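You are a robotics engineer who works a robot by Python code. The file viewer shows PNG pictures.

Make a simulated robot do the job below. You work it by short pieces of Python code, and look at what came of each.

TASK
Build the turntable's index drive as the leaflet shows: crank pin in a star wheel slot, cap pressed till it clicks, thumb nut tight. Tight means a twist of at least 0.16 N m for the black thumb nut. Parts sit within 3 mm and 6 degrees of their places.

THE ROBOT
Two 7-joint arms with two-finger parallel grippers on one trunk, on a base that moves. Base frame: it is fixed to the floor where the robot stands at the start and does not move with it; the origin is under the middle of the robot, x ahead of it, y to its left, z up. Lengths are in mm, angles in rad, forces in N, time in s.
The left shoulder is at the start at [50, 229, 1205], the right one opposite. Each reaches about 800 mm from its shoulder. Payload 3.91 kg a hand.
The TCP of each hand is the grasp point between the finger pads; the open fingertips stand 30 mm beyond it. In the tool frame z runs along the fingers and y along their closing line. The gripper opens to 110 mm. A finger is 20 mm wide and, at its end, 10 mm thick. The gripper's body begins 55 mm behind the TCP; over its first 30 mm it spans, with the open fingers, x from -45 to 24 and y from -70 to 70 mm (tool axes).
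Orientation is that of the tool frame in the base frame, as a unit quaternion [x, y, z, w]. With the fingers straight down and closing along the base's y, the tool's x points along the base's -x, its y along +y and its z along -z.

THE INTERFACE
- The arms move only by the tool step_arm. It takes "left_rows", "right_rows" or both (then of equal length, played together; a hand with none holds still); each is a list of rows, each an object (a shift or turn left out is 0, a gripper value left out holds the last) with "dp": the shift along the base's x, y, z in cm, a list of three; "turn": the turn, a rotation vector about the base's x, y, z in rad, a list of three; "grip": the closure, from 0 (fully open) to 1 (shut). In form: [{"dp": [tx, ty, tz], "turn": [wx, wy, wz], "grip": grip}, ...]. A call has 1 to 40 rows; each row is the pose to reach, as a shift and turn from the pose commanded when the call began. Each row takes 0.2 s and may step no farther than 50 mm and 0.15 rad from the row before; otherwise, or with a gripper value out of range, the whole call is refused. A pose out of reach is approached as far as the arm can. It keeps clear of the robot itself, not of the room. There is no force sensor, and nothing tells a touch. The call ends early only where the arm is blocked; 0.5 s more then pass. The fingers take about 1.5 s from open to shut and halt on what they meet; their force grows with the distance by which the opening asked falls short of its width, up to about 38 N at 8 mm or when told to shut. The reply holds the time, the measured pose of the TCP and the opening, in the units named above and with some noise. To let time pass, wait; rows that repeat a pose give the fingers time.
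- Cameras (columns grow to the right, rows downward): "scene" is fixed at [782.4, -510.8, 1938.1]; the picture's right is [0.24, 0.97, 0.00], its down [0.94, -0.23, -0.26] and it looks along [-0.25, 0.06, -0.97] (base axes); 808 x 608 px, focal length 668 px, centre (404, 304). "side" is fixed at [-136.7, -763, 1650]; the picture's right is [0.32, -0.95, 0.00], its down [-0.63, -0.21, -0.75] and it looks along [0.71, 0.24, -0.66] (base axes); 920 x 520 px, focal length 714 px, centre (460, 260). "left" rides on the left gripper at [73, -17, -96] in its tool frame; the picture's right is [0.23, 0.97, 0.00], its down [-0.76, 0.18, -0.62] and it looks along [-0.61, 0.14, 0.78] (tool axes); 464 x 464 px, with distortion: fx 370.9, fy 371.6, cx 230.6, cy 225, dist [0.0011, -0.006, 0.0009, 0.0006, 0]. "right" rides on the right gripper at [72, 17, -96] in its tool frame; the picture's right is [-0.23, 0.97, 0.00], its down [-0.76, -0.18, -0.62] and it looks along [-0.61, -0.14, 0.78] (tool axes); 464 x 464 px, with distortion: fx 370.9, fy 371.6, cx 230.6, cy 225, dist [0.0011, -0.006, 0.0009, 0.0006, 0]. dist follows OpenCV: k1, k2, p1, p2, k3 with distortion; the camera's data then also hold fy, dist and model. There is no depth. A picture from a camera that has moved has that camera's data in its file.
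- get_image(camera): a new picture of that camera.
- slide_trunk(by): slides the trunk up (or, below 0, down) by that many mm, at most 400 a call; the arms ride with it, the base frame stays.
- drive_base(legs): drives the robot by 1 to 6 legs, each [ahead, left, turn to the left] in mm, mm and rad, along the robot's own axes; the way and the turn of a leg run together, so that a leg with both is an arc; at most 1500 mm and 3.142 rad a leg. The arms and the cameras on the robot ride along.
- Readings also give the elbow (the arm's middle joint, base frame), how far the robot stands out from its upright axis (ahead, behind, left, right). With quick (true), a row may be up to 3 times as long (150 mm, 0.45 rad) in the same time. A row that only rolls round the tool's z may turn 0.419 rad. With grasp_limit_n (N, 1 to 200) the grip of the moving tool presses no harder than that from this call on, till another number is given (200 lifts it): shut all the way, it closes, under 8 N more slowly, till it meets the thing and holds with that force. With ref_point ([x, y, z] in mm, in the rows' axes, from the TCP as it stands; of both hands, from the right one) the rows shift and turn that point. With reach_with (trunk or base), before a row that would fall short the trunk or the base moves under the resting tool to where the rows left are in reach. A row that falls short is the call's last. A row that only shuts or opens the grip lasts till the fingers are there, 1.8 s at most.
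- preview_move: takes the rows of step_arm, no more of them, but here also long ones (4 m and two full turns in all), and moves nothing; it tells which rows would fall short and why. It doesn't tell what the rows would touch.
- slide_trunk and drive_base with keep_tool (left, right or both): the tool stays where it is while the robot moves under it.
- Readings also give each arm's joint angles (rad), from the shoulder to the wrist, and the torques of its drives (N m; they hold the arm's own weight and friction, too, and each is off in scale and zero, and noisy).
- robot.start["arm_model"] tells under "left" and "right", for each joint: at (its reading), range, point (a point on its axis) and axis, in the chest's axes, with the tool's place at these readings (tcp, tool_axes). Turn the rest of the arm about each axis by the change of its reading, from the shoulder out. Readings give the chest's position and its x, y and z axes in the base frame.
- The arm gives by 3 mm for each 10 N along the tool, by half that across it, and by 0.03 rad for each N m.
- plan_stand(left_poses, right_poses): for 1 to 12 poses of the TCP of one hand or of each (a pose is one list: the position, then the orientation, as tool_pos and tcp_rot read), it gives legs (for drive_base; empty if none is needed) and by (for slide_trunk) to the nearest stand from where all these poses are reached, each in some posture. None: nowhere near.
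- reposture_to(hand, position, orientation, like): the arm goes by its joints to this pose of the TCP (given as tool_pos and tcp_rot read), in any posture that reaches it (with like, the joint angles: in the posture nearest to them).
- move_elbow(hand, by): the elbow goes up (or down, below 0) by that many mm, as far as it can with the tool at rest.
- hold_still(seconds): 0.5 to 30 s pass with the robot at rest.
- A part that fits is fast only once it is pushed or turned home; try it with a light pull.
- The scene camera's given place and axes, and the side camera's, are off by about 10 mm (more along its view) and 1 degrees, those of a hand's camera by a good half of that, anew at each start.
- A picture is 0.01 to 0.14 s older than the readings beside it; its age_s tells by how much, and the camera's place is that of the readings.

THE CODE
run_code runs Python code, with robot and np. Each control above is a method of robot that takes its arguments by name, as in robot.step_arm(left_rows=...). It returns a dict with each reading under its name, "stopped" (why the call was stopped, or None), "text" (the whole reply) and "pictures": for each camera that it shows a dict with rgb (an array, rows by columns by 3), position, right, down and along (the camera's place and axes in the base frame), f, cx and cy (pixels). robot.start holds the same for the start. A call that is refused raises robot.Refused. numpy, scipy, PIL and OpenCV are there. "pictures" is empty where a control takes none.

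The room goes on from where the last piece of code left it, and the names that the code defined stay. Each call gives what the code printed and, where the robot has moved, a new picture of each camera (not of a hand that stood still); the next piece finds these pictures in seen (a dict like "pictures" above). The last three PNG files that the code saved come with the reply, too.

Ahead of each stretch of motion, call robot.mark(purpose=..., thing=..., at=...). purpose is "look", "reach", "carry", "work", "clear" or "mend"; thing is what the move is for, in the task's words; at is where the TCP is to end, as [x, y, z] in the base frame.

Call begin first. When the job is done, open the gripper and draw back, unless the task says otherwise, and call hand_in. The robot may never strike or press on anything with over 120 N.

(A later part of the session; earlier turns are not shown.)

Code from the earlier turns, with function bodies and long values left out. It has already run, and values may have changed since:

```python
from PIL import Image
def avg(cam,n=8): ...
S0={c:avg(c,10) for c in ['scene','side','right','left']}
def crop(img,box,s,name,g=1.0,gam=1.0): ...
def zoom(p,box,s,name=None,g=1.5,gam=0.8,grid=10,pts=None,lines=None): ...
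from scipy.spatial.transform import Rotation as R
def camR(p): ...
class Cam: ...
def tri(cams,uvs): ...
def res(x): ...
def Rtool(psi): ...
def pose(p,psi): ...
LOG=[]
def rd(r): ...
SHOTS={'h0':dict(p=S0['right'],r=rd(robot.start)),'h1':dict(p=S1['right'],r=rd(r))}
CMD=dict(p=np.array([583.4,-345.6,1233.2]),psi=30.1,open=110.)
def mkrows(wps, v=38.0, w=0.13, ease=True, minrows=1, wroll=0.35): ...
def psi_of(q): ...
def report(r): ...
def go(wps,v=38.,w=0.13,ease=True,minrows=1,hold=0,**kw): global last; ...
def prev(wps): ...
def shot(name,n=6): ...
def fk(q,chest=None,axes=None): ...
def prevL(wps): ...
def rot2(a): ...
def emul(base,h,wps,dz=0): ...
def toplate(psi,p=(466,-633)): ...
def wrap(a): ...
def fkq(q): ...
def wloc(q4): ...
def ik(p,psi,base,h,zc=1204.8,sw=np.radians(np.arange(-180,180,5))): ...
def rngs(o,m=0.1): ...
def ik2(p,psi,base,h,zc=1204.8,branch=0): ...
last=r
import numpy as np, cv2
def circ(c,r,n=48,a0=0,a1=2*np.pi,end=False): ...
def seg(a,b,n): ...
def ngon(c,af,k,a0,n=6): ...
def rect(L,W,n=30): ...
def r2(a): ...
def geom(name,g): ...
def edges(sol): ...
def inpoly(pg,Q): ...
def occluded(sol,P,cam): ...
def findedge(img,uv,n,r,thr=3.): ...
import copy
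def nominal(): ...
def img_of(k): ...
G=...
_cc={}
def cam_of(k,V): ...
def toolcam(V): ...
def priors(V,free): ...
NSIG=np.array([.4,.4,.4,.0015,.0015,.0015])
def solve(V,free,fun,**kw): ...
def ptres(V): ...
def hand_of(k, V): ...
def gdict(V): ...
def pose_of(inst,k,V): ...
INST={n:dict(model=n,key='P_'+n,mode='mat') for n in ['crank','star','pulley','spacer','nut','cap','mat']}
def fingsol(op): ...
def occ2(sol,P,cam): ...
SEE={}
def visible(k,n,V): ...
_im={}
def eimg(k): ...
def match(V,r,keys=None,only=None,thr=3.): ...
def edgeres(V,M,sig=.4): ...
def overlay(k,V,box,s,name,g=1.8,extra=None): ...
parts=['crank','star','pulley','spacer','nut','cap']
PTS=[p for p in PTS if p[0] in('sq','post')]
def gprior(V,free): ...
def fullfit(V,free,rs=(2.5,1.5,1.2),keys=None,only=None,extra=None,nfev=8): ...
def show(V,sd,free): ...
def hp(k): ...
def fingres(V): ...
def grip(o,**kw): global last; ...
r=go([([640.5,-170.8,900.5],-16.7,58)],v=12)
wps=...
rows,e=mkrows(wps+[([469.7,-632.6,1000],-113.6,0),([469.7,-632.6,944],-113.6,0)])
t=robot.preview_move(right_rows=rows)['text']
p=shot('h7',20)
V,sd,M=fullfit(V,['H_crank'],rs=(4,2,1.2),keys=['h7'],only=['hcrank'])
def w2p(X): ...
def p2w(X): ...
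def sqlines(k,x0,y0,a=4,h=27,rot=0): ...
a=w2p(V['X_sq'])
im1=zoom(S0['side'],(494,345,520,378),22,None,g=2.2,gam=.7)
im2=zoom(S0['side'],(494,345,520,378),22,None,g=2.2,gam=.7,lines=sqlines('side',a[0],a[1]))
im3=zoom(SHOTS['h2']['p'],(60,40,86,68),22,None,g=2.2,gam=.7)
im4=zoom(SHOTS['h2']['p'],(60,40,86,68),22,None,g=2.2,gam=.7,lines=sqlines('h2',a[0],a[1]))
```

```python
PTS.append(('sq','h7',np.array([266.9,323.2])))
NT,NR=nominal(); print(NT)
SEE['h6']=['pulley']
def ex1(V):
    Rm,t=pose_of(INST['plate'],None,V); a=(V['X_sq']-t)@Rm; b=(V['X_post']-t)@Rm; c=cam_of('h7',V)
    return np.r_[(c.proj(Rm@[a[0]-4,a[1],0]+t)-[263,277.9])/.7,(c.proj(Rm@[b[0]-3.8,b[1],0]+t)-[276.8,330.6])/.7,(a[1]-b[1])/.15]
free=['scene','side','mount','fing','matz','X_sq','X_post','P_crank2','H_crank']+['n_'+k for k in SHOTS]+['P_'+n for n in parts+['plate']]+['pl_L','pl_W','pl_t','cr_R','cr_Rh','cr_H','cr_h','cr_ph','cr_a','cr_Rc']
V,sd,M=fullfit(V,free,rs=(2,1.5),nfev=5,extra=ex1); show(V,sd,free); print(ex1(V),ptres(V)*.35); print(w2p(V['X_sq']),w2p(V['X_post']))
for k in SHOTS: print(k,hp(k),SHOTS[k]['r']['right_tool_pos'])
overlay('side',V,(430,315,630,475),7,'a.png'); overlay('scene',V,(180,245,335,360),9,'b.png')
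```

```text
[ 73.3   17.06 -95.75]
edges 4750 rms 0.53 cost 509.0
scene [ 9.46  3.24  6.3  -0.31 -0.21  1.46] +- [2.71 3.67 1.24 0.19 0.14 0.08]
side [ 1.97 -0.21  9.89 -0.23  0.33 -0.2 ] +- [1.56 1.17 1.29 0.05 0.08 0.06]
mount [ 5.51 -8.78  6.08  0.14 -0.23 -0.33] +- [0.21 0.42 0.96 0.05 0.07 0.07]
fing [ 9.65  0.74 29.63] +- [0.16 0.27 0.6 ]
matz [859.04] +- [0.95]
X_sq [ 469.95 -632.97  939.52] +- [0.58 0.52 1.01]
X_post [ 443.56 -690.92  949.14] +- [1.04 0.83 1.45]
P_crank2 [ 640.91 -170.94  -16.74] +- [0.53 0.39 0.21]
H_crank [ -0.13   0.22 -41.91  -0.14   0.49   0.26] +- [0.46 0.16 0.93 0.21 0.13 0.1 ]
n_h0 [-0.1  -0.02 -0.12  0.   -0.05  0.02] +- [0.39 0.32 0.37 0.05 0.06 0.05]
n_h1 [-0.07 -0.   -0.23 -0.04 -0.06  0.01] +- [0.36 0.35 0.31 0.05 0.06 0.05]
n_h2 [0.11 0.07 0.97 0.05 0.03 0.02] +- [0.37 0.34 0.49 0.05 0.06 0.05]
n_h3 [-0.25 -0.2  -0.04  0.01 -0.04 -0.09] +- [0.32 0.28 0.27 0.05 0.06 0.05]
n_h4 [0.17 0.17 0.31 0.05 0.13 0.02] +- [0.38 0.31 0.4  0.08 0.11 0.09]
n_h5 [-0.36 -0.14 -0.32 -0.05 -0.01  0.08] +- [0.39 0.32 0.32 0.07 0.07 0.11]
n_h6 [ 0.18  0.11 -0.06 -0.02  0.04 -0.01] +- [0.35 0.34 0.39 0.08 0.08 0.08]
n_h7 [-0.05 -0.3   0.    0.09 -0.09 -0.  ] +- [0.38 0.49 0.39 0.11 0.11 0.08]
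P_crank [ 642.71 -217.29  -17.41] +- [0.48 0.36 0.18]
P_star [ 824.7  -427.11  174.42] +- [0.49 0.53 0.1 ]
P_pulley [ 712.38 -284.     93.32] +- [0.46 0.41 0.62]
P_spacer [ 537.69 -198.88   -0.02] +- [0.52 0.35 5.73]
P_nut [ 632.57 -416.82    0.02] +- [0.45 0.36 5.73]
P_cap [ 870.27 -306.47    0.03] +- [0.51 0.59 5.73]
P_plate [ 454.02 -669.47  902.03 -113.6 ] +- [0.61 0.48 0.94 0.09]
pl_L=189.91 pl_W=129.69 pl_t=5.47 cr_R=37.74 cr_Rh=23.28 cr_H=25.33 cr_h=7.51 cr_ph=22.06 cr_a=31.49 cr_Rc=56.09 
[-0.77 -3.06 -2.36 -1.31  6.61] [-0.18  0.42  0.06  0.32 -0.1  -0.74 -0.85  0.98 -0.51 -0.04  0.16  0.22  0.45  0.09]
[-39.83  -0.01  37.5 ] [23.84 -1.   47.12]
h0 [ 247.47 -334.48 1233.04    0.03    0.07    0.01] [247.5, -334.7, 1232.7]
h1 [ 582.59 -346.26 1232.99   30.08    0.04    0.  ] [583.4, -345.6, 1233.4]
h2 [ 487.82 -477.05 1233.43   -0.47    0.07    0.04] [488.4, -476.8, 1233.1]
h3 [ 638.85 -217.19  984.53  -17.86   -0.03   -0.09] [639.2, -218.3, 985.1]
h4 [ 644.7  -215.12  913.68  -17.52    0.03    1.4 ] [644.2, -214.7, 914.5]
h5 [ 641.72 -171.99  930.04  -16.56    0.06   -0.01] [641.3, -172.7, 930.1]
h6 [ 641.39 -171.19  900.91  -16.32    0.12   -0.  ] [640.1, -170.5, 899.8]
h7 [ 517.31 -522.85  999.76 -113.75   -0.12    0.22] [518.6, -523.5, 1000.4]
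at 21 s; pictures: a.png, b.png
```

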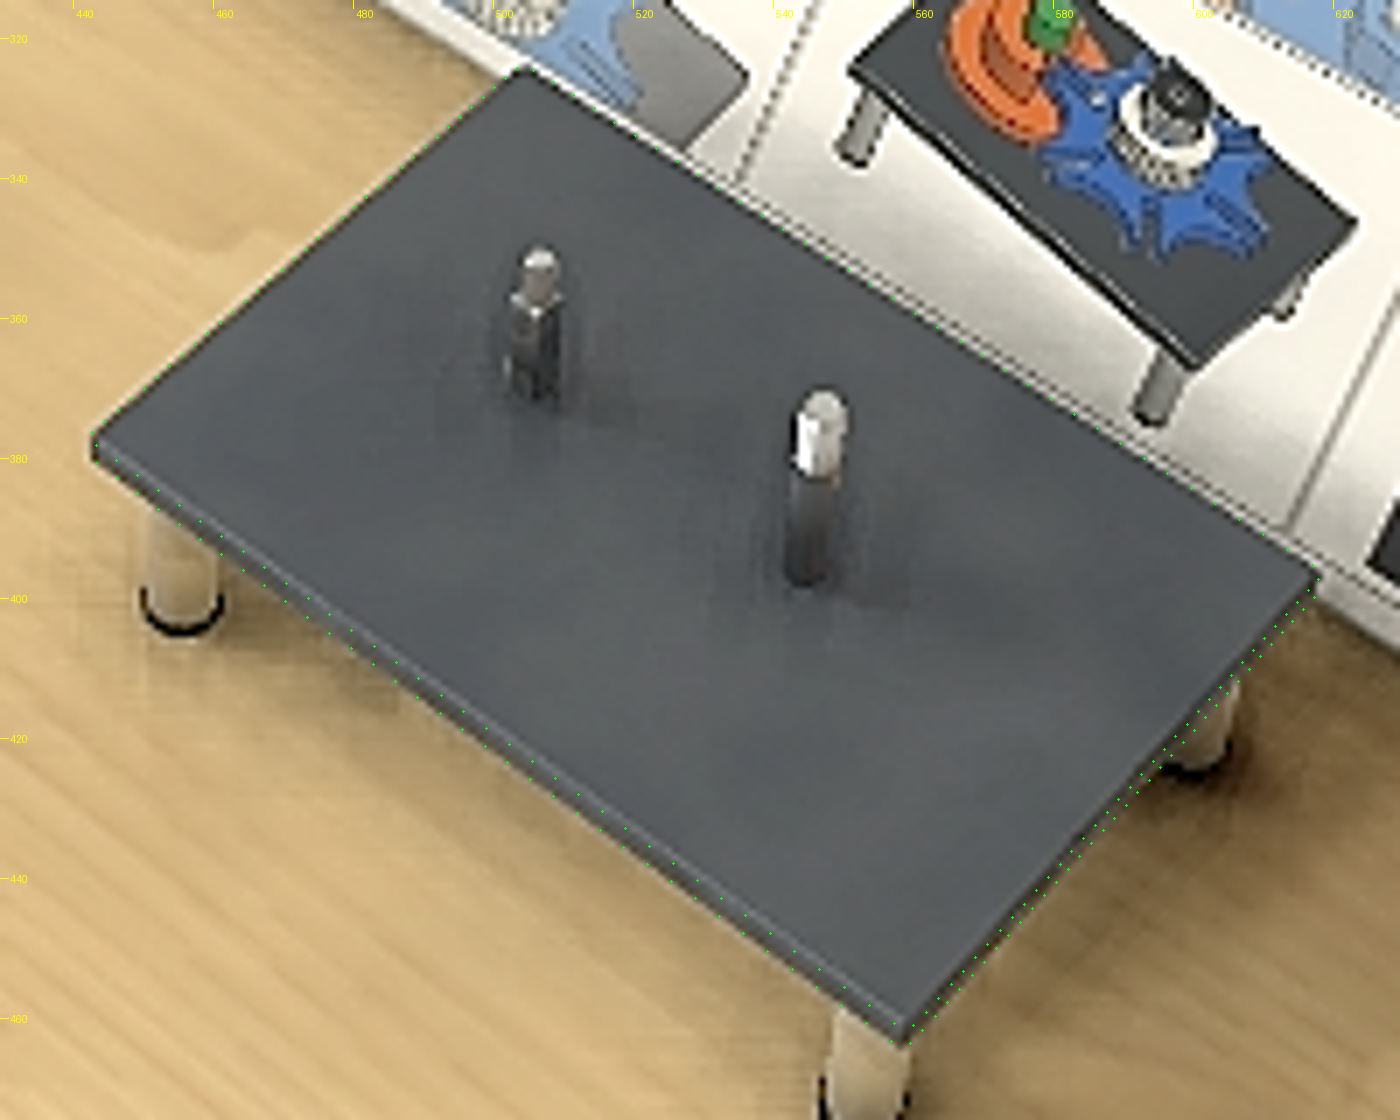

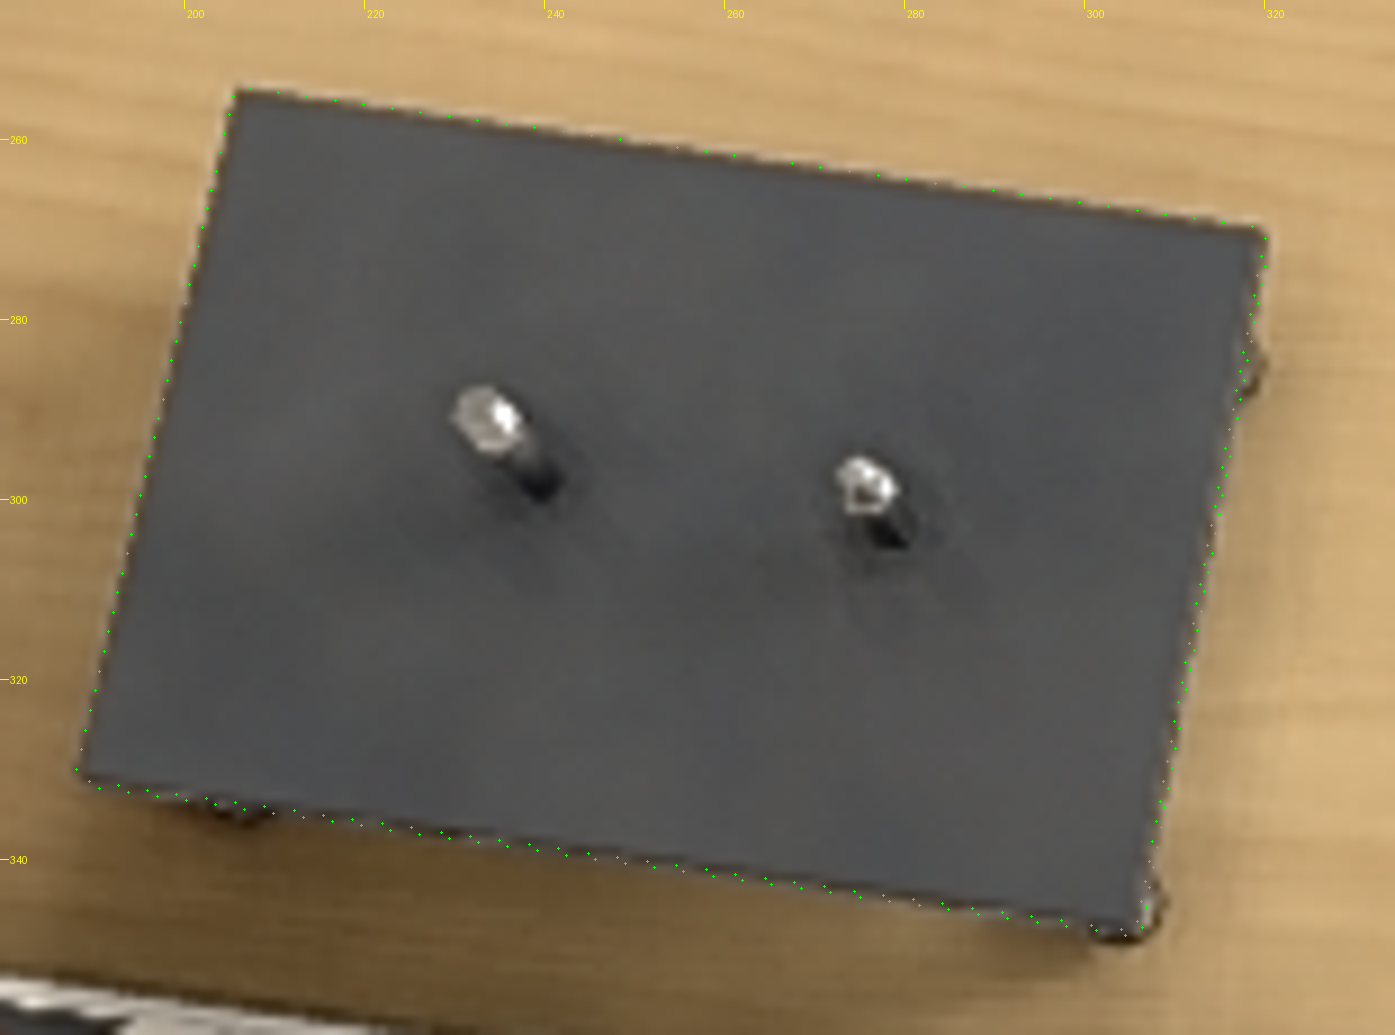

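```python
def solve(V,free,fun,max_nfev=6,**kw):
    sz=[len(V[k]) for k in free]; ix=np.r_[0,np.cumsum(sz)]
    def un(x):
        U=dict(V)
        for i,k in enumerate(free): U[k]=x[ix[i]:ix[i+1]]
        return U
    x=np.concatenate([V[k] for k in free]).astype(float); f=lambda x:fun(un(x)); r0=f(x)
    for it in range(2):
        J=np.empty((len(r0),len(x)))
        for j in range(len(x)):
            y=x.copy(); y[j]+=1e-5; J[:,j]=(f(y)-r0)/1e-5
        dx=np.zeros(len(x))
        for k in range(12):
            rr=r0+J@dx; w=1/np.sqrt(1+(rr/1.2)**2) if k else 1/np.sqrt(1+(rr/4)**2); H=J.T@(J*w[:,None]); H+=np.diag(np.diag(H))*1e-9+1e-8*np.eye(len(x)); dx=-np.linalg.solve(H,J.T@(w*r0))
        x=x+dx; r0=f(x)
        if np.abs(J@dx).max()<1: break
    class S: cost=float((np.sqrt(1+r0**2)-1).sum())
    return {k:np.array(v) for k,v in un(x).items()},S,un(np.sqrt(np.diag(np.linalg.inv(H))))
V['pl_c']=np.array([1.]); G['pl_c']=1.
def ex1(V):
    Rm,t=pose_of(INST['plate'],None,V); a=(V['X_sq']-t)@Rm; b=(V['X_post']-t)@Rm; c=cam_of('h7',V); z=V['pl_c'][0]
    return np.r_[(c.proj(Rm@[a[0]-4,a[1],z]+t)-[263,277.9])/.7,(c.proj(Rm@[b[0]-3.8,b[1],z]+t)-[276.8,330.6])/.7,(a[1]-b[1])/.15]
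free=free+['pl_c']
V,sd,M=fullfit(V,free,rs=(1.5,),extra=ex1); show(V,sd,['mount','X_sq','X_post','P_plate','H_crank','pl_c','pl_t','matz','n_h7']); print(ex1(V),ptres(V)*.35); print(w2p(V['X_sq']),w2p(V['X_post']),hp('h7'))
```

```text
edges 4755 rms 0.52 cost 489.6
mount [ 5.51 -8.91  6.18  0.15 -0.23 -0.32] +- [0.18 0.25 0.76 0.05 0.06 0.06]
X_sq [ 469.77 -632.92  939.83] +- [0.46 0.43 0.72]
X_post [ 444.49 -690.92  948.7 ] +- [0.53 0.5  0.85]
P_plate [ 453.96 -669.37  901.71 -113.62] +- [0.51 0.42 0.7  0.08]
H_crank [ -0.15   0.22 -42.14  -0.14   0.48   0.22] +- [0.39 0.14 0.68 0.17 0.11 0.09]
pl_c=2.42 pl_t=5.31 matz [858.88] +- [0.71]
n_h7 [-0.17 -0.08  0.04  0.02 -0.04  0.01] +- [0.37 0.35 0.39 0.07 0.08 0.08]

[-1.08 -0.58 -0.86  0.5  -0.47] [-0.27  0.32  0.05  0.11  0.   -0.02 -0.66  0.49 -0.12  0.41  0.06  0.28  0.08  0.01]
[-39.73  -0.11  38.12] [23.54 -0.04 46.99] [ 517.12 -523.08  999.95 -113.73   -0.2     0.25]
at 21 s; pictures: none, as the robot has not moved
```

```python
go([([480,-610,994],-113.4,0),([470.0,-632.9,988],-113.4,0)],v=30)
p=shot('h8',10); V['n_h8']=np.zeros(6); SEE['h8']=['hcrank','plate']; print(hp('h8'))
c=cam_of('h8',V); overlay('h8',V,(0,0,464,420),3,'a.png',extra=[c.proj(V['X_sq']),c.proj(V['X_post'])])
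def heldpos(k,n):
    Rm,t=pose_of(INST[n],k,V); return t,R.from_matrix(Rm).as_euler('ZYX',degrees=True)
print(heldpos('h8','hcrank'))
```

```text
t 22.7 stop None tcp [469.7, -633.0, 987.5] psi -113.67 tilt [0.0005, -0.0044] open 45.4 | cmd [ 470.  -632.9  988. ] -113.4
   q [1.785, 2.042, -1.815, 2.178, -1.684, 1.583, -1.019] tau [0.9, -3.43, 6.62, 0.83, 0.0, -0.14, -0.05] chest [244.0, -141.4, 1208.1]
[ 468.61 -633.85  987.43 -113.72   -0.33    0.15]
(array([ 468.87, -634.07,  945.29]), array([-113.86,   -0.11,    0.63]))
at 23 s; pictures: scene, right, side, a.png
```

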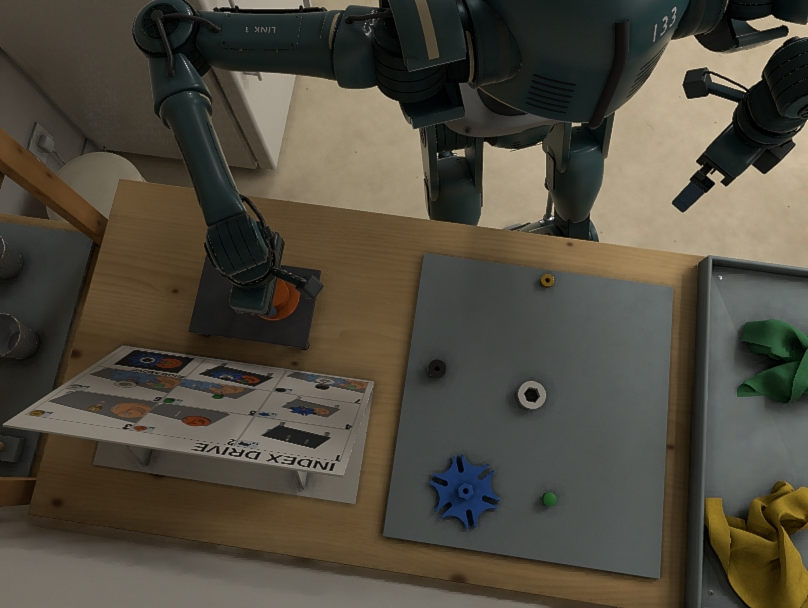

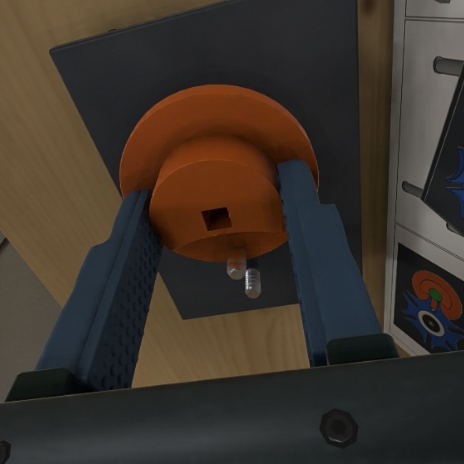

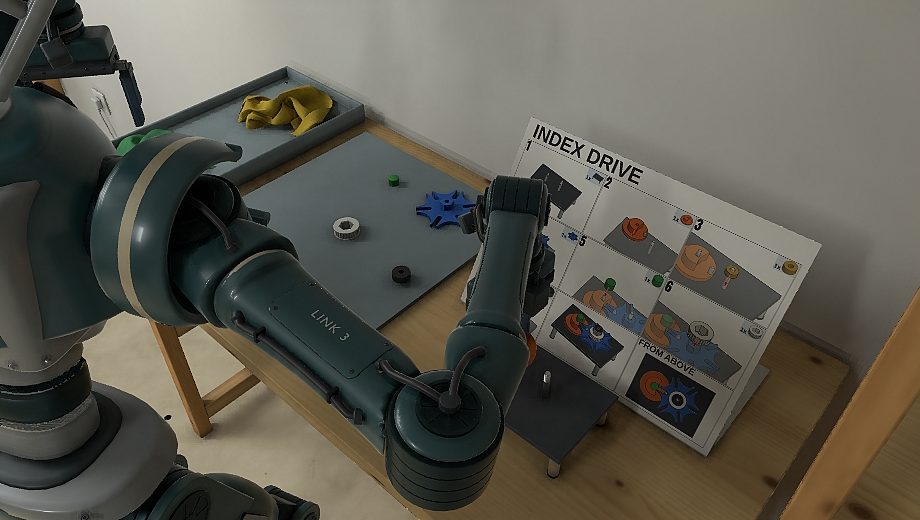

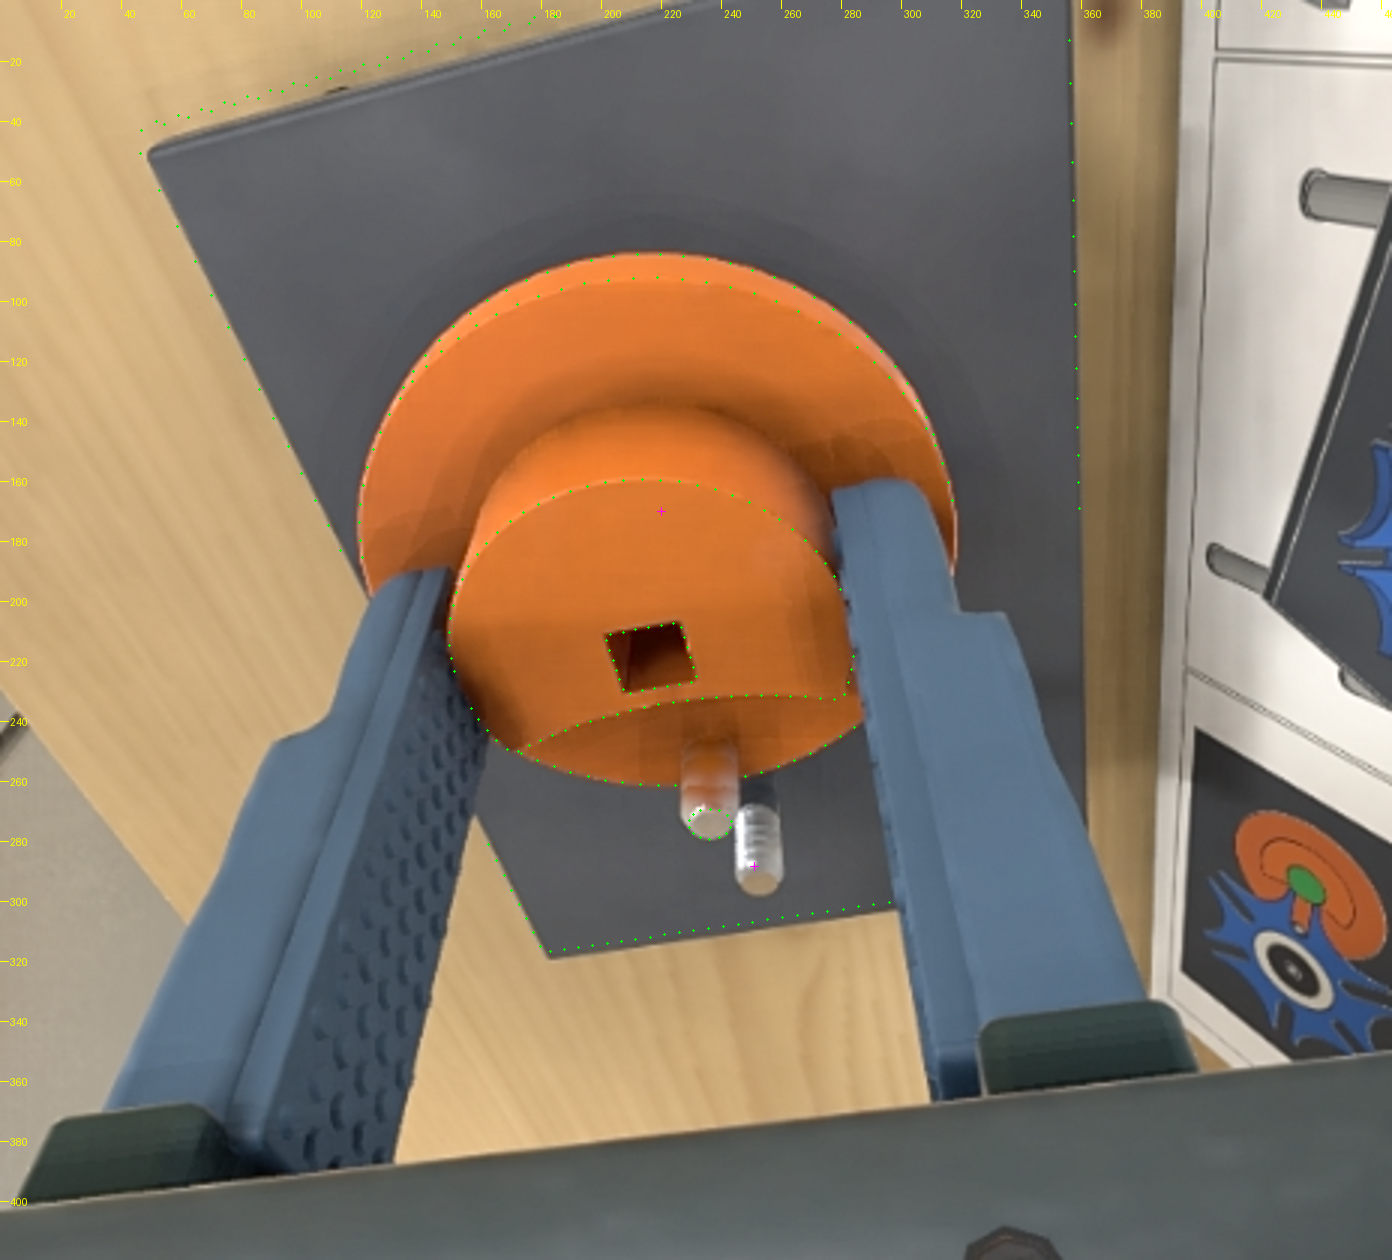

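```python
for i in range(6):
    q=robot.get_image(camera='right')['pictures']['right']; g=q['rgb'].astype(float).mean(2)
    col=g[:70,148:153].mean(1); col2=g[295:330,238:243].mean(1)
    def e(col): d=np.abs(np.diff(col)); i=d.argmax(); return i+(d[i-1:i+2]*[-1,0,1]).sum()/d[i-1:i+2].sum()
    print(q['position'],q['along'].round(4).tolist(),q['age_s'],e(col),e(col2))
q=seen['right']; g=q['rgb'].astype(float).mean(2); print(q['position'],q['age_s'],e(g[:70,148:153].mean(1)),e(g[295:330,238:243].mean(1)))
q=SHOTS['h8']['p']; g=q['rgb'].astype(float).mean(2); print(q['position'],q['age_s'],e(g[:70,148:153].mean(1)),e(g[295:330,238:243].mean(1)))
sc=avg('scene',8); sd_=avg('side',8)
def pc(a,b,box):
    f=lambda p:p['f32'][box[1]:box[3],box[0]:box[2]].mean(2).astype(np.float64)
    return cv2.phaseCorrelate(f(a),f(b),cv2.createHanningWindow((box[2]-box[0],box[3]-box[1]),cv2.CV_64F))
print(pc(S0['scene'],sc,(175,312,215,344)),pc(S0['scene'],sc,(290,325,325,357)),pc(S0['side'],sd_,(535,440,575,484)),pc(S0['side'],sd_,(595,385,635,430)))
```

```text
[ 513.7 -573.  1082.8] [-0.3744, -0.5028, -0.7792] 0.044 19.39047619047619 15.854085603112841
[ 513.7 -573.  1082.8] [-0.3744, -0.5028, -0.7792] 0.044 19.366559485530548 15.845401174168298
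[ 513.7 -573.  1082.8] [-0.3744, -0.5028, -0.7792] 0.044 19.357859531772576 15.871743486973948
[ 513.7 -573.  1082.8] [-0.3744, -0.5028, -0.7792] 0.044 19.364238410596027 15.853061224489796
[ 513.7 -573.  1082.8] [-0.3744, -0.5028, -0.7792] 0.044 19.342767295597483 15.887596899224807
[ 513.7 -573.  1082.8] [-0.3744, -0.5028, -0.7792] 0.044 19.336569579288025 15.852589641434262
[ 513.7 -573.  1082.8] 0.044 19.348122866894197 15.843137254901961
[ 513.7 -573.  1082.8] 0.044 19.373770491803278 15.856
((0.22630366368816368, 0.03246121031332372), 0.9504441765711601) ((-0.35599335557296286, -0.03136630469651891), 0.899975265241186) ((0.0759722287880038, 0.49828195028318945), 0.8818096056527119) ((-0.10128918938458042, 0.48822942508219214), 0.9859228369510917)
at 23 s; pictures: none, as the robot has not moved
```

```python
def fingsol(op):
    o=op/2+.5
    B=lambda y1,z0,z1,w:[(np.array([[-w,s*o],[w,s*o],[w,s*(o+y1)],[-w,s*(o+y1)]]),z0,z1,'t') for s in(1,-1)]
    return B(11.5,-30.5,0,10.8)+B(16.5,-16,40,11)+B(21,36,56,13)
zoom(SHOTS['h8']['p'],(222,250,272,305),14,'b.png',g=1.8)
U=copy.deepcopy(V)
U,sd,M=fullfit(U,['n_h8'],rs=(9,5,2.5,1.5),keys=['h8'],only=['plate']); print(U['n_h8']*[1,1,1,57,57,57])
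NS0=NSIG.copy(); NSIG=np.array([3,3,3,.002,.002,.002]); U,sd,M=fullfit(U,['n_h8'],rs=(4,2.5,1.5),keys=['h8'],only=['plate']); NSIG=NS0
print(U['n_h8']*[1,1,1,57,57,57],hand_of('h8',U)[1]); c=cam_of('h8',U); overlay('h8',U,(0,0,464,420),3,'a.png',extra=[c.proj(U['X_post'])]); overlay('h7',V,(140,160,400,400),5,'c.png')
```

```text
edges 111 rms 1.08 cost 48.2
[-0.59 -0.66 -1.23  0.31 -0.08 -0.08]
edges 111 rms 1.13 cost 44.2
[-0.69 -0.7  -1.24  0.3  -0.06 -0.07] [ 469.02 -631.96  987.56]
at 23 s; pictures: b.png, a.png, c.png
```

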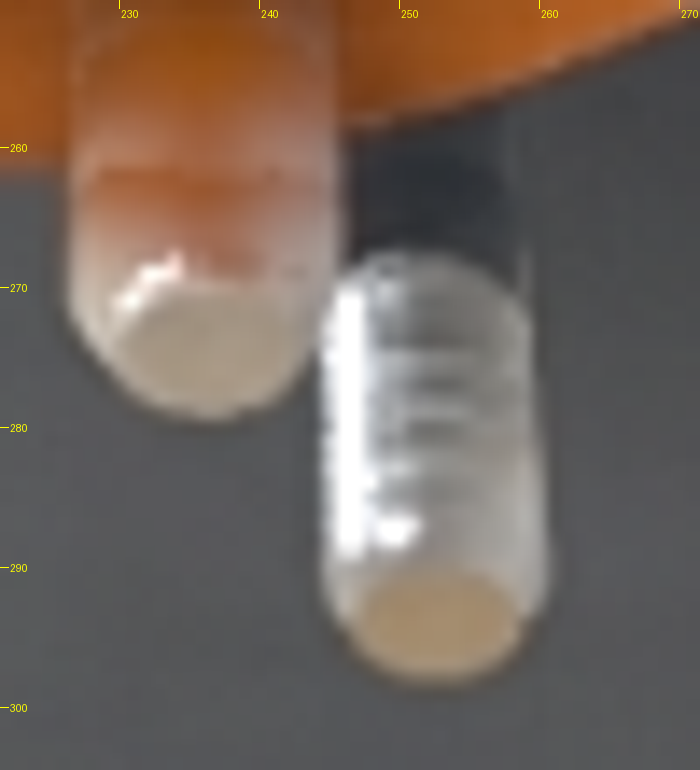

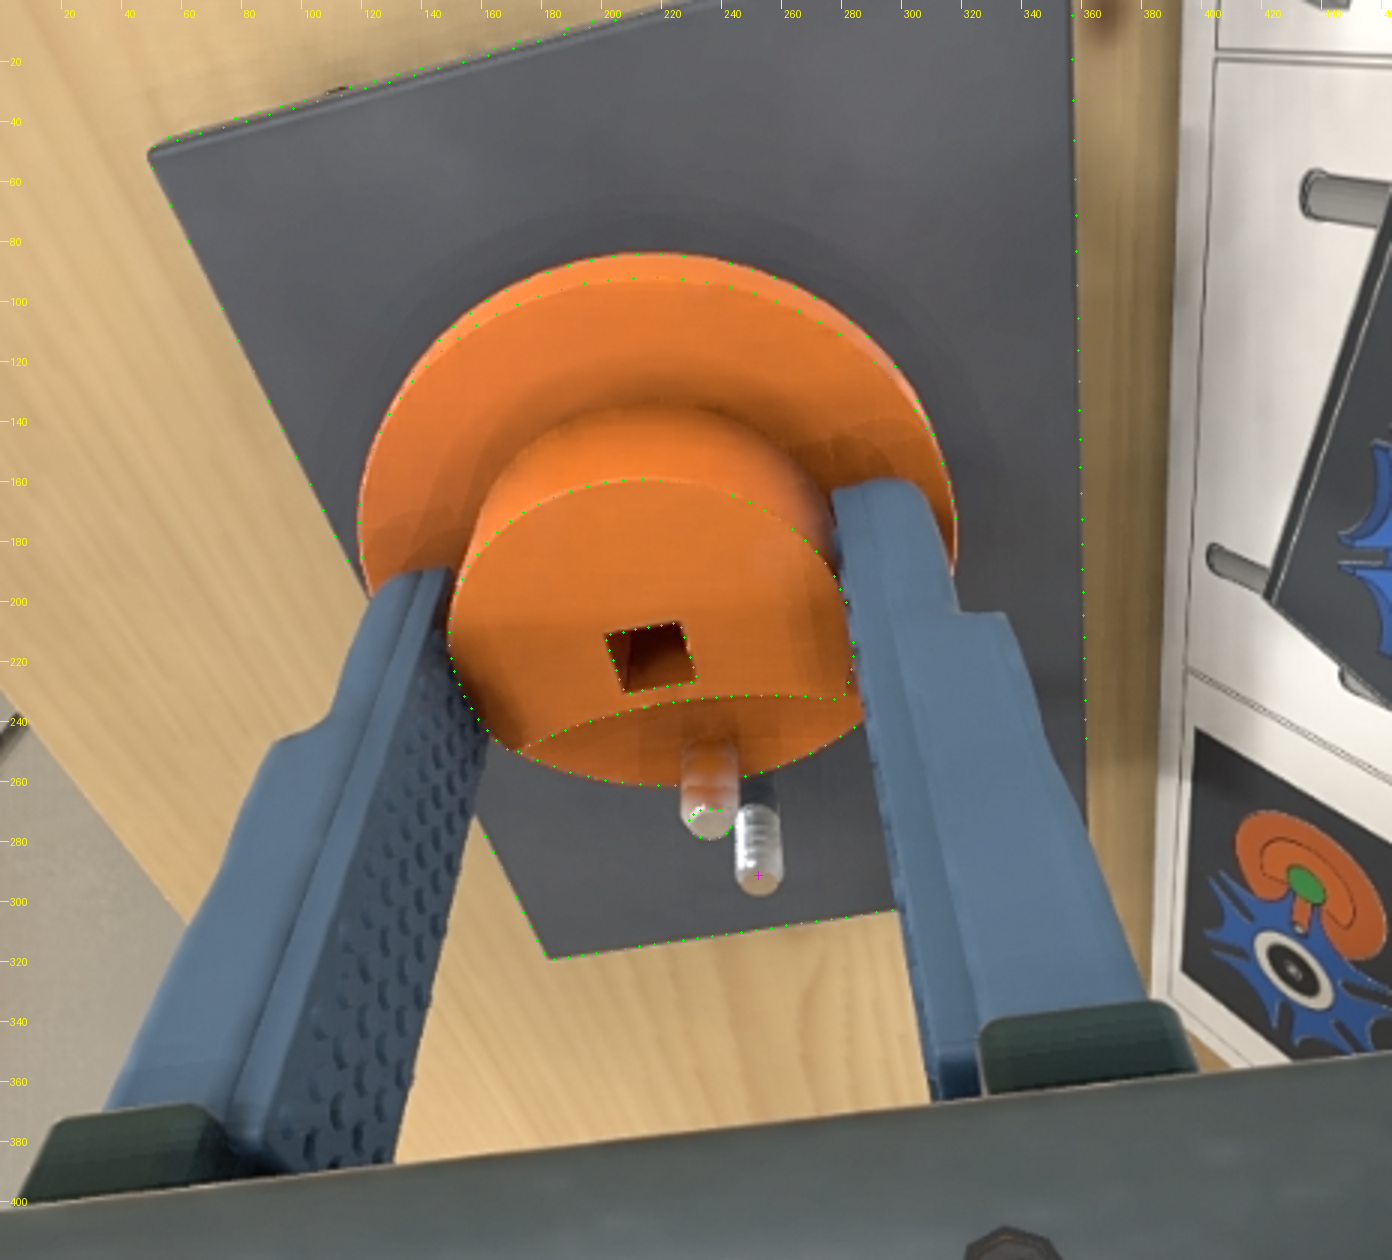

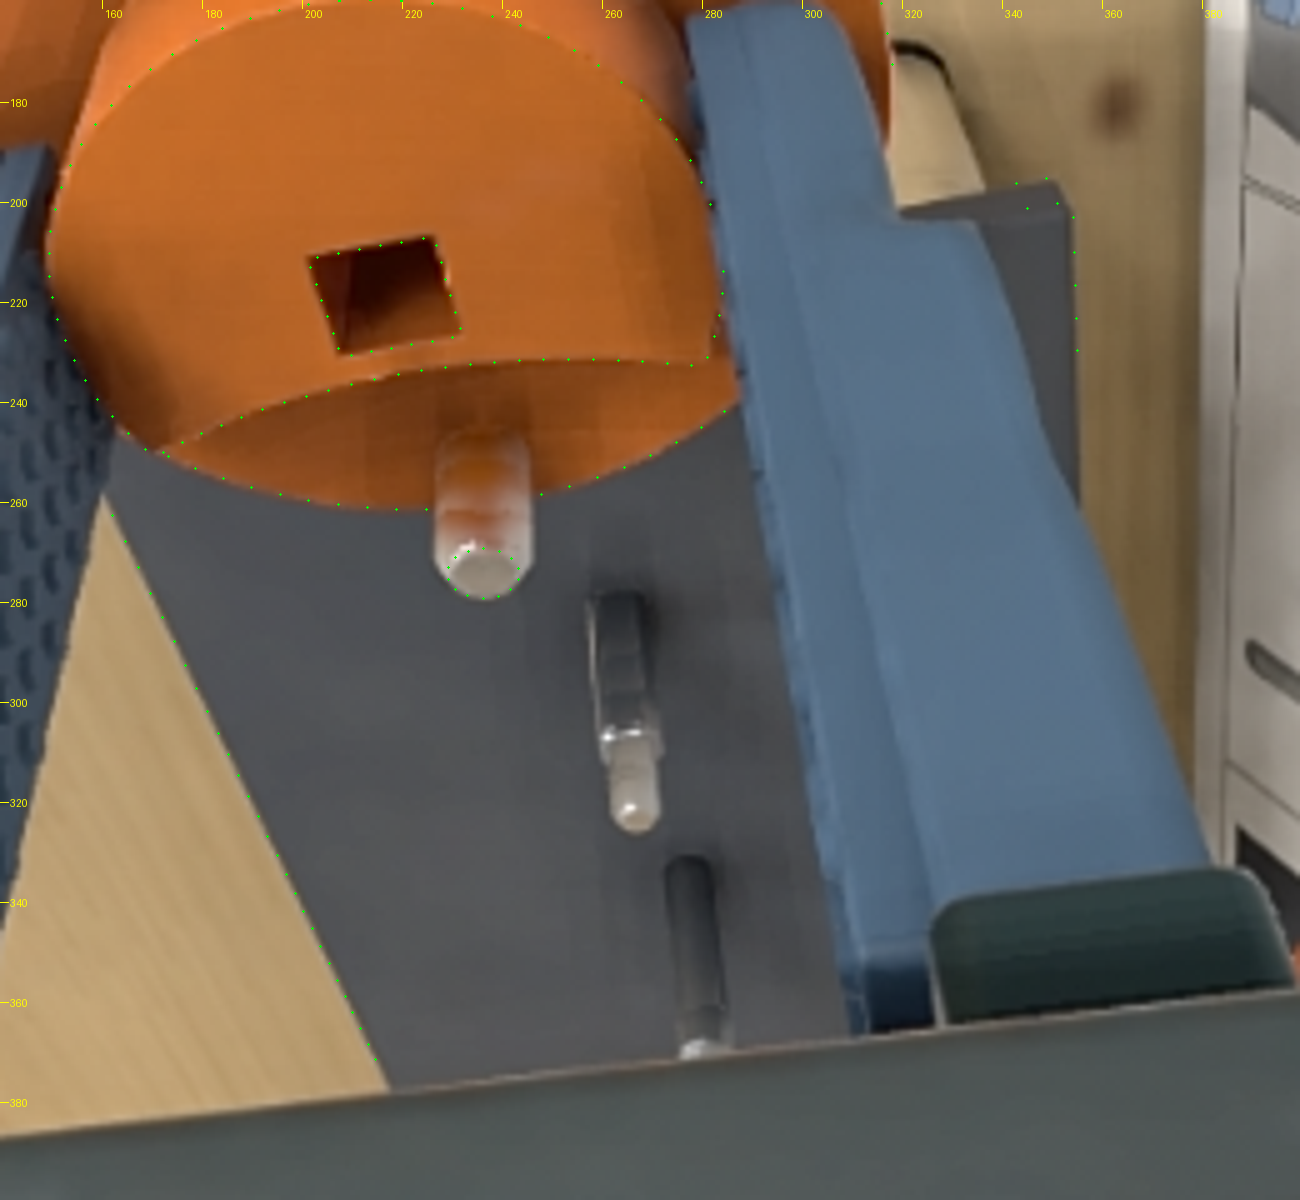

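```python
PTS.append(('post','h8',np.array([252.7,294.2])))
def ptres(V):
    return np.concatenate([(cam_of(k,V).proj(V['X_'+n])-uv)/(0.9 if k in('scene','side','h0') else 0.35) for n,k,uv in PTS])
V['n_h8']=U['n_h8'].copy(); free=[f for f in free if f!='n_h8']+['n_h8']; NSIG=np.array([.5,.5,.5,.002,.002,.002])
V,sd,M=fullfit(V,free,rs=(2.5,1.5,1.5),extra=ex1); show(V,sd,['mount','X_sq','X_post','P_plate','H_crank','pl_c','pl_t','pl_L','pl_W','matz']+['n_'+k for k in SHOTS]); print(ex1(V),ptres(V)); print(w2p(V['X_sq']),w2p(V['X_post']),hp('h7'),hp('h8'))
print(heldpos('h8','hcrank'),heldpos('h8','hcrank')[0]-V['X_sq'])
for m in M:
    if m[1]=='plate': e_=edgeres(V,[m]); print(m[0],len(e_),e_.std().round(2))
```

```text
edges 5090 rms 0.59 cost 629.5
mount [ 5.45 -8.9   5.45  0.14 -0.2  -0.36] +- [0.2  0.26 0.66 0.05 0.07 0.07]
X_sq [ 469.58 -633.53  939.82] +- [0.42 0.49 0.78]
X_post [ 444.21 -691.68  950.63] +- [0.53 0.65 0.85]
P_plate [ 453.76 -669.91  902.17 -113.61] +- [0.43 0.4  0.66 0.08]
H_crank [ -0.78   0.32 -41.35  -0.23   0.4    0.42] +- [0.34 0.13 0.62 0.14 0.09 0.08]
pl_c=1.91 pl_t=5.18 pl_L=190.41 pl_W=129.82 matz [859.4] +- [0.69]
n_h0 [-0.18 -0.04  0.1  -0.01 -0.07  0.03] +- [0.46 0.37 0.4  0.05 0.06 0.05]
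n_h1 [-0.01 -0.01 -0.28 -0.06 -0.06  0.01] +- [0.41 0.41 0.3  0.06 0.06 0.05]
n_h2 [0.03 0.34 0.81 0.05 0.01 0.03] +- [0.43 0.39 0.4  0.06 0.06 0.05]
n_h3 [-0.44 -0.15  0.11 -0.   -0.05 -0.1 ] +- [0.32 0.3  0.28 0.06 0.06 0.06]
n_h4 [0.02 0.43 0.42 0.08 0.12 0.05] +- [0.37 0.35 0.38 0.09 0.1  0.11]
n_h5 [-0.26 -0.49 -0.44 -0.12 -0.09  0.03] +- [0.38 0.36 0.32 0.07 0.08 0.09]
n_h6 [ 0.08  0.21 -0.21 -0.04  0.04  0.01] +- [0.39 0.41 0.49 0.1  0.09 0.11]
n_h7 [-0.14  0.02  0.1  -0.   -0.04  0.02] +- [0.4  0.39 0.37 0.09 0.09 0.09]
n_h8 [-0.49 -0.55 -0.71  0.18 -0.07 -0.06] +- [0.42 0.38 0.34 0.08 0.08 0.07]

[-1.02 -0.46 -0.94  0.47 -0.24] [-0.32  0.47  0.21  0.5  -0.4  -0.33 -0.35 -0.09 -1.1   1.15 -0.26  0.56  0.28 -0.13 -0.07 -0.21]
[-39.68  -0.07  37.65] [23.77 -0.03 48.46] [ 517.06 -523.21  999.99 -113.74   -0.22    0.25] [ 468.78 -632.57  987.4  -113.71   -0.14    0.1 ]
(array([ 469.4 , -632.1 ,  946.05]), array([-113.95,    0.29,    0.49])) [-0.17  1.43  6.23]
scene 72 0.25
side 146 0.49
h0 49 0.58
h2 29 0.33
h7 37 0.21
h8 111 1.07
at 23 s; pictures: none, as the robot has not moved
```

```python
def lag(r): return r['right_tool_pos'][2]-CMD['p'][2]
xy=[470.1,-634.1]
r=go([([*xy,985],-113.1,0),([*xy,975],-113.1,0)],v=5,ease=False)
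if lag(r)<2: r=go([([*xy,963],-113.1,0)],v=5,ease=False)
if lag(r)<2: r=go([([*xy,946],-113.1,0)],v=7,ease=False)
print('lag',lag(r))
p=shot('h9',8); V['n_h9']=np.zeros(6); SEE['h9']=['hcrank','plate']; print(hp('h9'),heldpos('h9','hcrank'))
c=cam_of('h9',V); overlay('h9',V,(0,0,464,420),3,'a.png',extra=[c.proj(V['X_sq']),c.proj(V['X_post'])])
```

```text
t 23.8 stop None tcp [469.8, -634.5, 975.8] psi -113.16 tilt [0.0005, -0.0044] open 45.4 | cmd [ 470.1 -634.1  975. ] -113.1
   q [1.768, 2.039, -1.848, 2.168, -1.703, 1.539, -1.031] tau [0.82, -2.33, 6.5, 1.59, -0.04, -0.16, 0.05] chest [244.0, -141.5, 1208.1]
t 24.8 stop None tcp [469.7, -633.8, 964.0] psi -113.16 tilt [0.0017, 0.0011] open 45.4 | cmd [ 470.1 -634.1  963. ] -113.1
   q [1.766, 2.037, -1.876, 2.161, -1.716, 1.51, -1.037] tau [1.17, -2.11, 6.57, 0.01, -0.45, 0.13, -0.04] chest [243.6, -140.0, 1204.4]
t 25.6 stop None tcp [470.8, -634.4, 946.5] psi -113.16 tilt [0.0, 0.0] open 45.4 | cmd [ 470.1 -634.1  946. ] -113.1
   q [1.742, 2.026, -1.925, 2.15, -1.744, 1.445, -1.028] tau [0.76, -2.33, 6.1, 1.36, -0.23, -0.08, 0.01] chest [243.6, -140.2, 1204.5]
lag 0.5
[ 469.63 -633.8   945.33 -113.11   -0.08    0.1 ] (array([ 470.27, -633.29,  903.97]), array([-113.34,    0.34,    0.5 ]))
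at 26 s; pictures: scene, right, side, a.png
```

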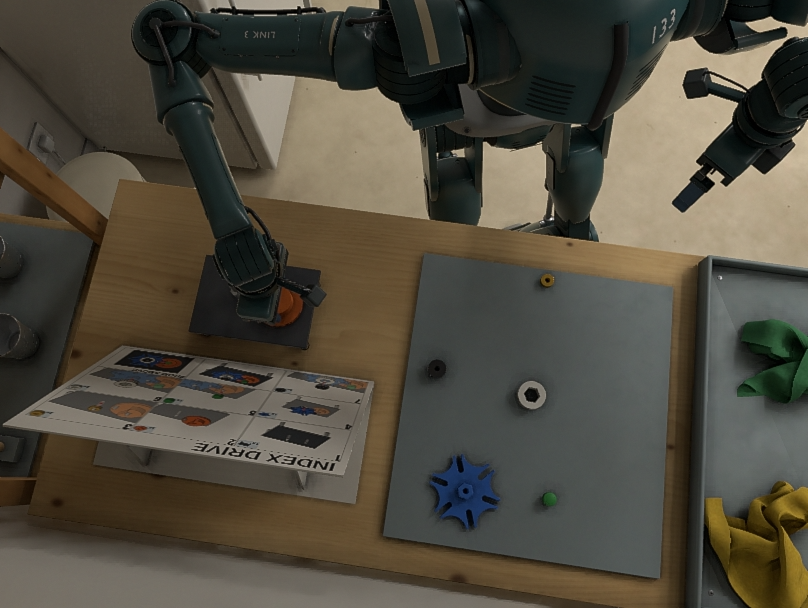

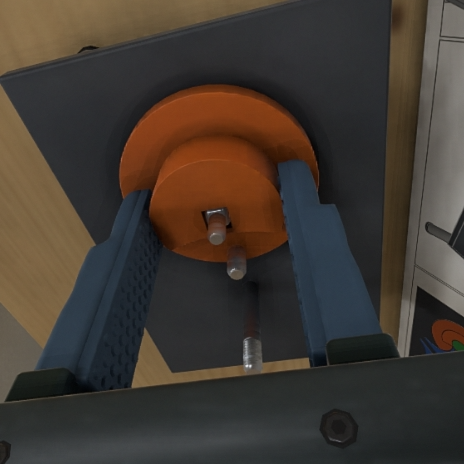

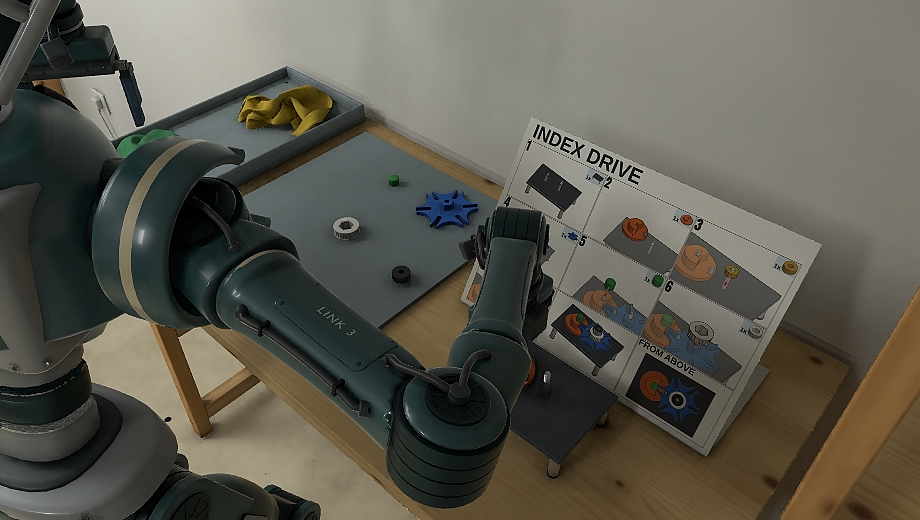

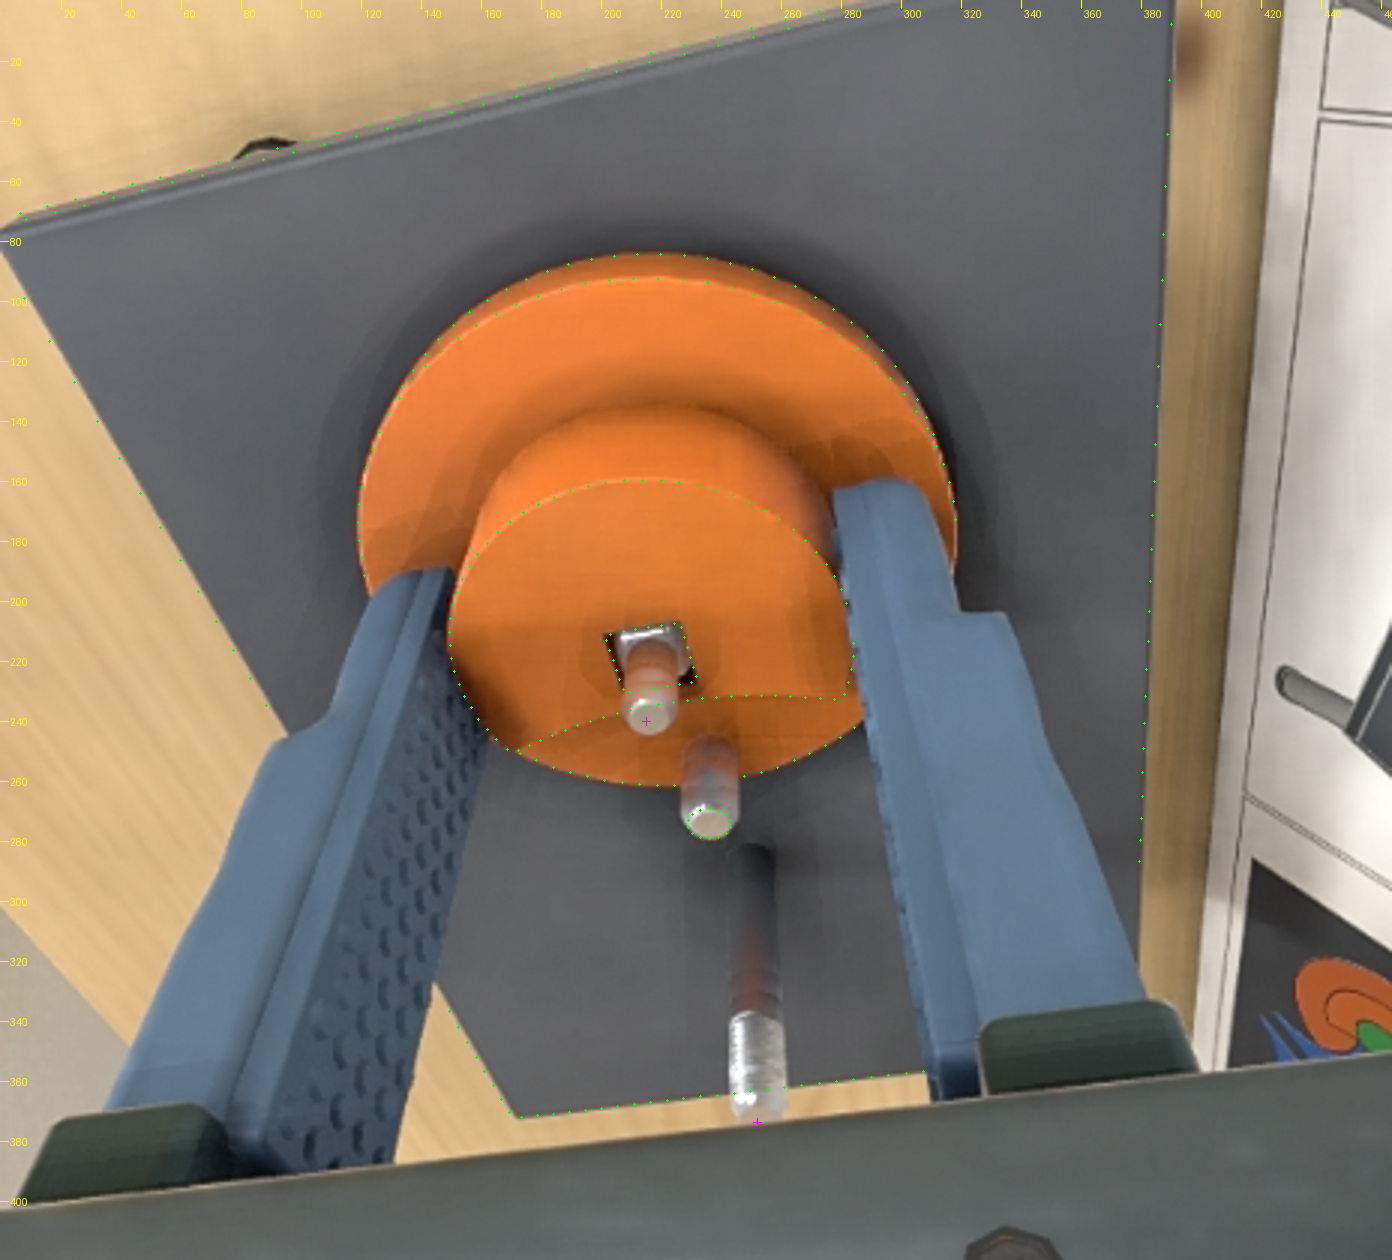

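```python
r=go([([*xy,941.5],-113.1,0)],v=5,ease=False); print('lag',lag(r))
p=shot('h10',8); V['n_h10']=np.zeros(6); SEE['h10']=['hcrank','plate']; print(hp('h10'),heldpos('h10','hcrank'))
zoom(p,(180,190,280,290),10,'a.png',g=1.8)
```

```text
t 26.1 stop None tcp [470.8, -634.4, 946.5] psi -113.16 tilt [0.0, 0.0] open 45.4 | cmd [ 470.1 -634.1  941.5] -113.1
   q [1.74, 2.023, -1.927, 2.145, -1.744, 1.442, -1.03] tau [-1.96, -2.79, 2.91, 0.92, 0.29, -0.52, -0.01] chest [242.6, -138.9, 1205.0]
lag 5.0
[ 469.71 -633.79  945.33 -113.11   -0.08    0.08] (array([ 470.34, -633.28,  903.97]), array([-113.34,    0.35,    0.48]))
at 26 s; pictures: scene, side, a.png
```

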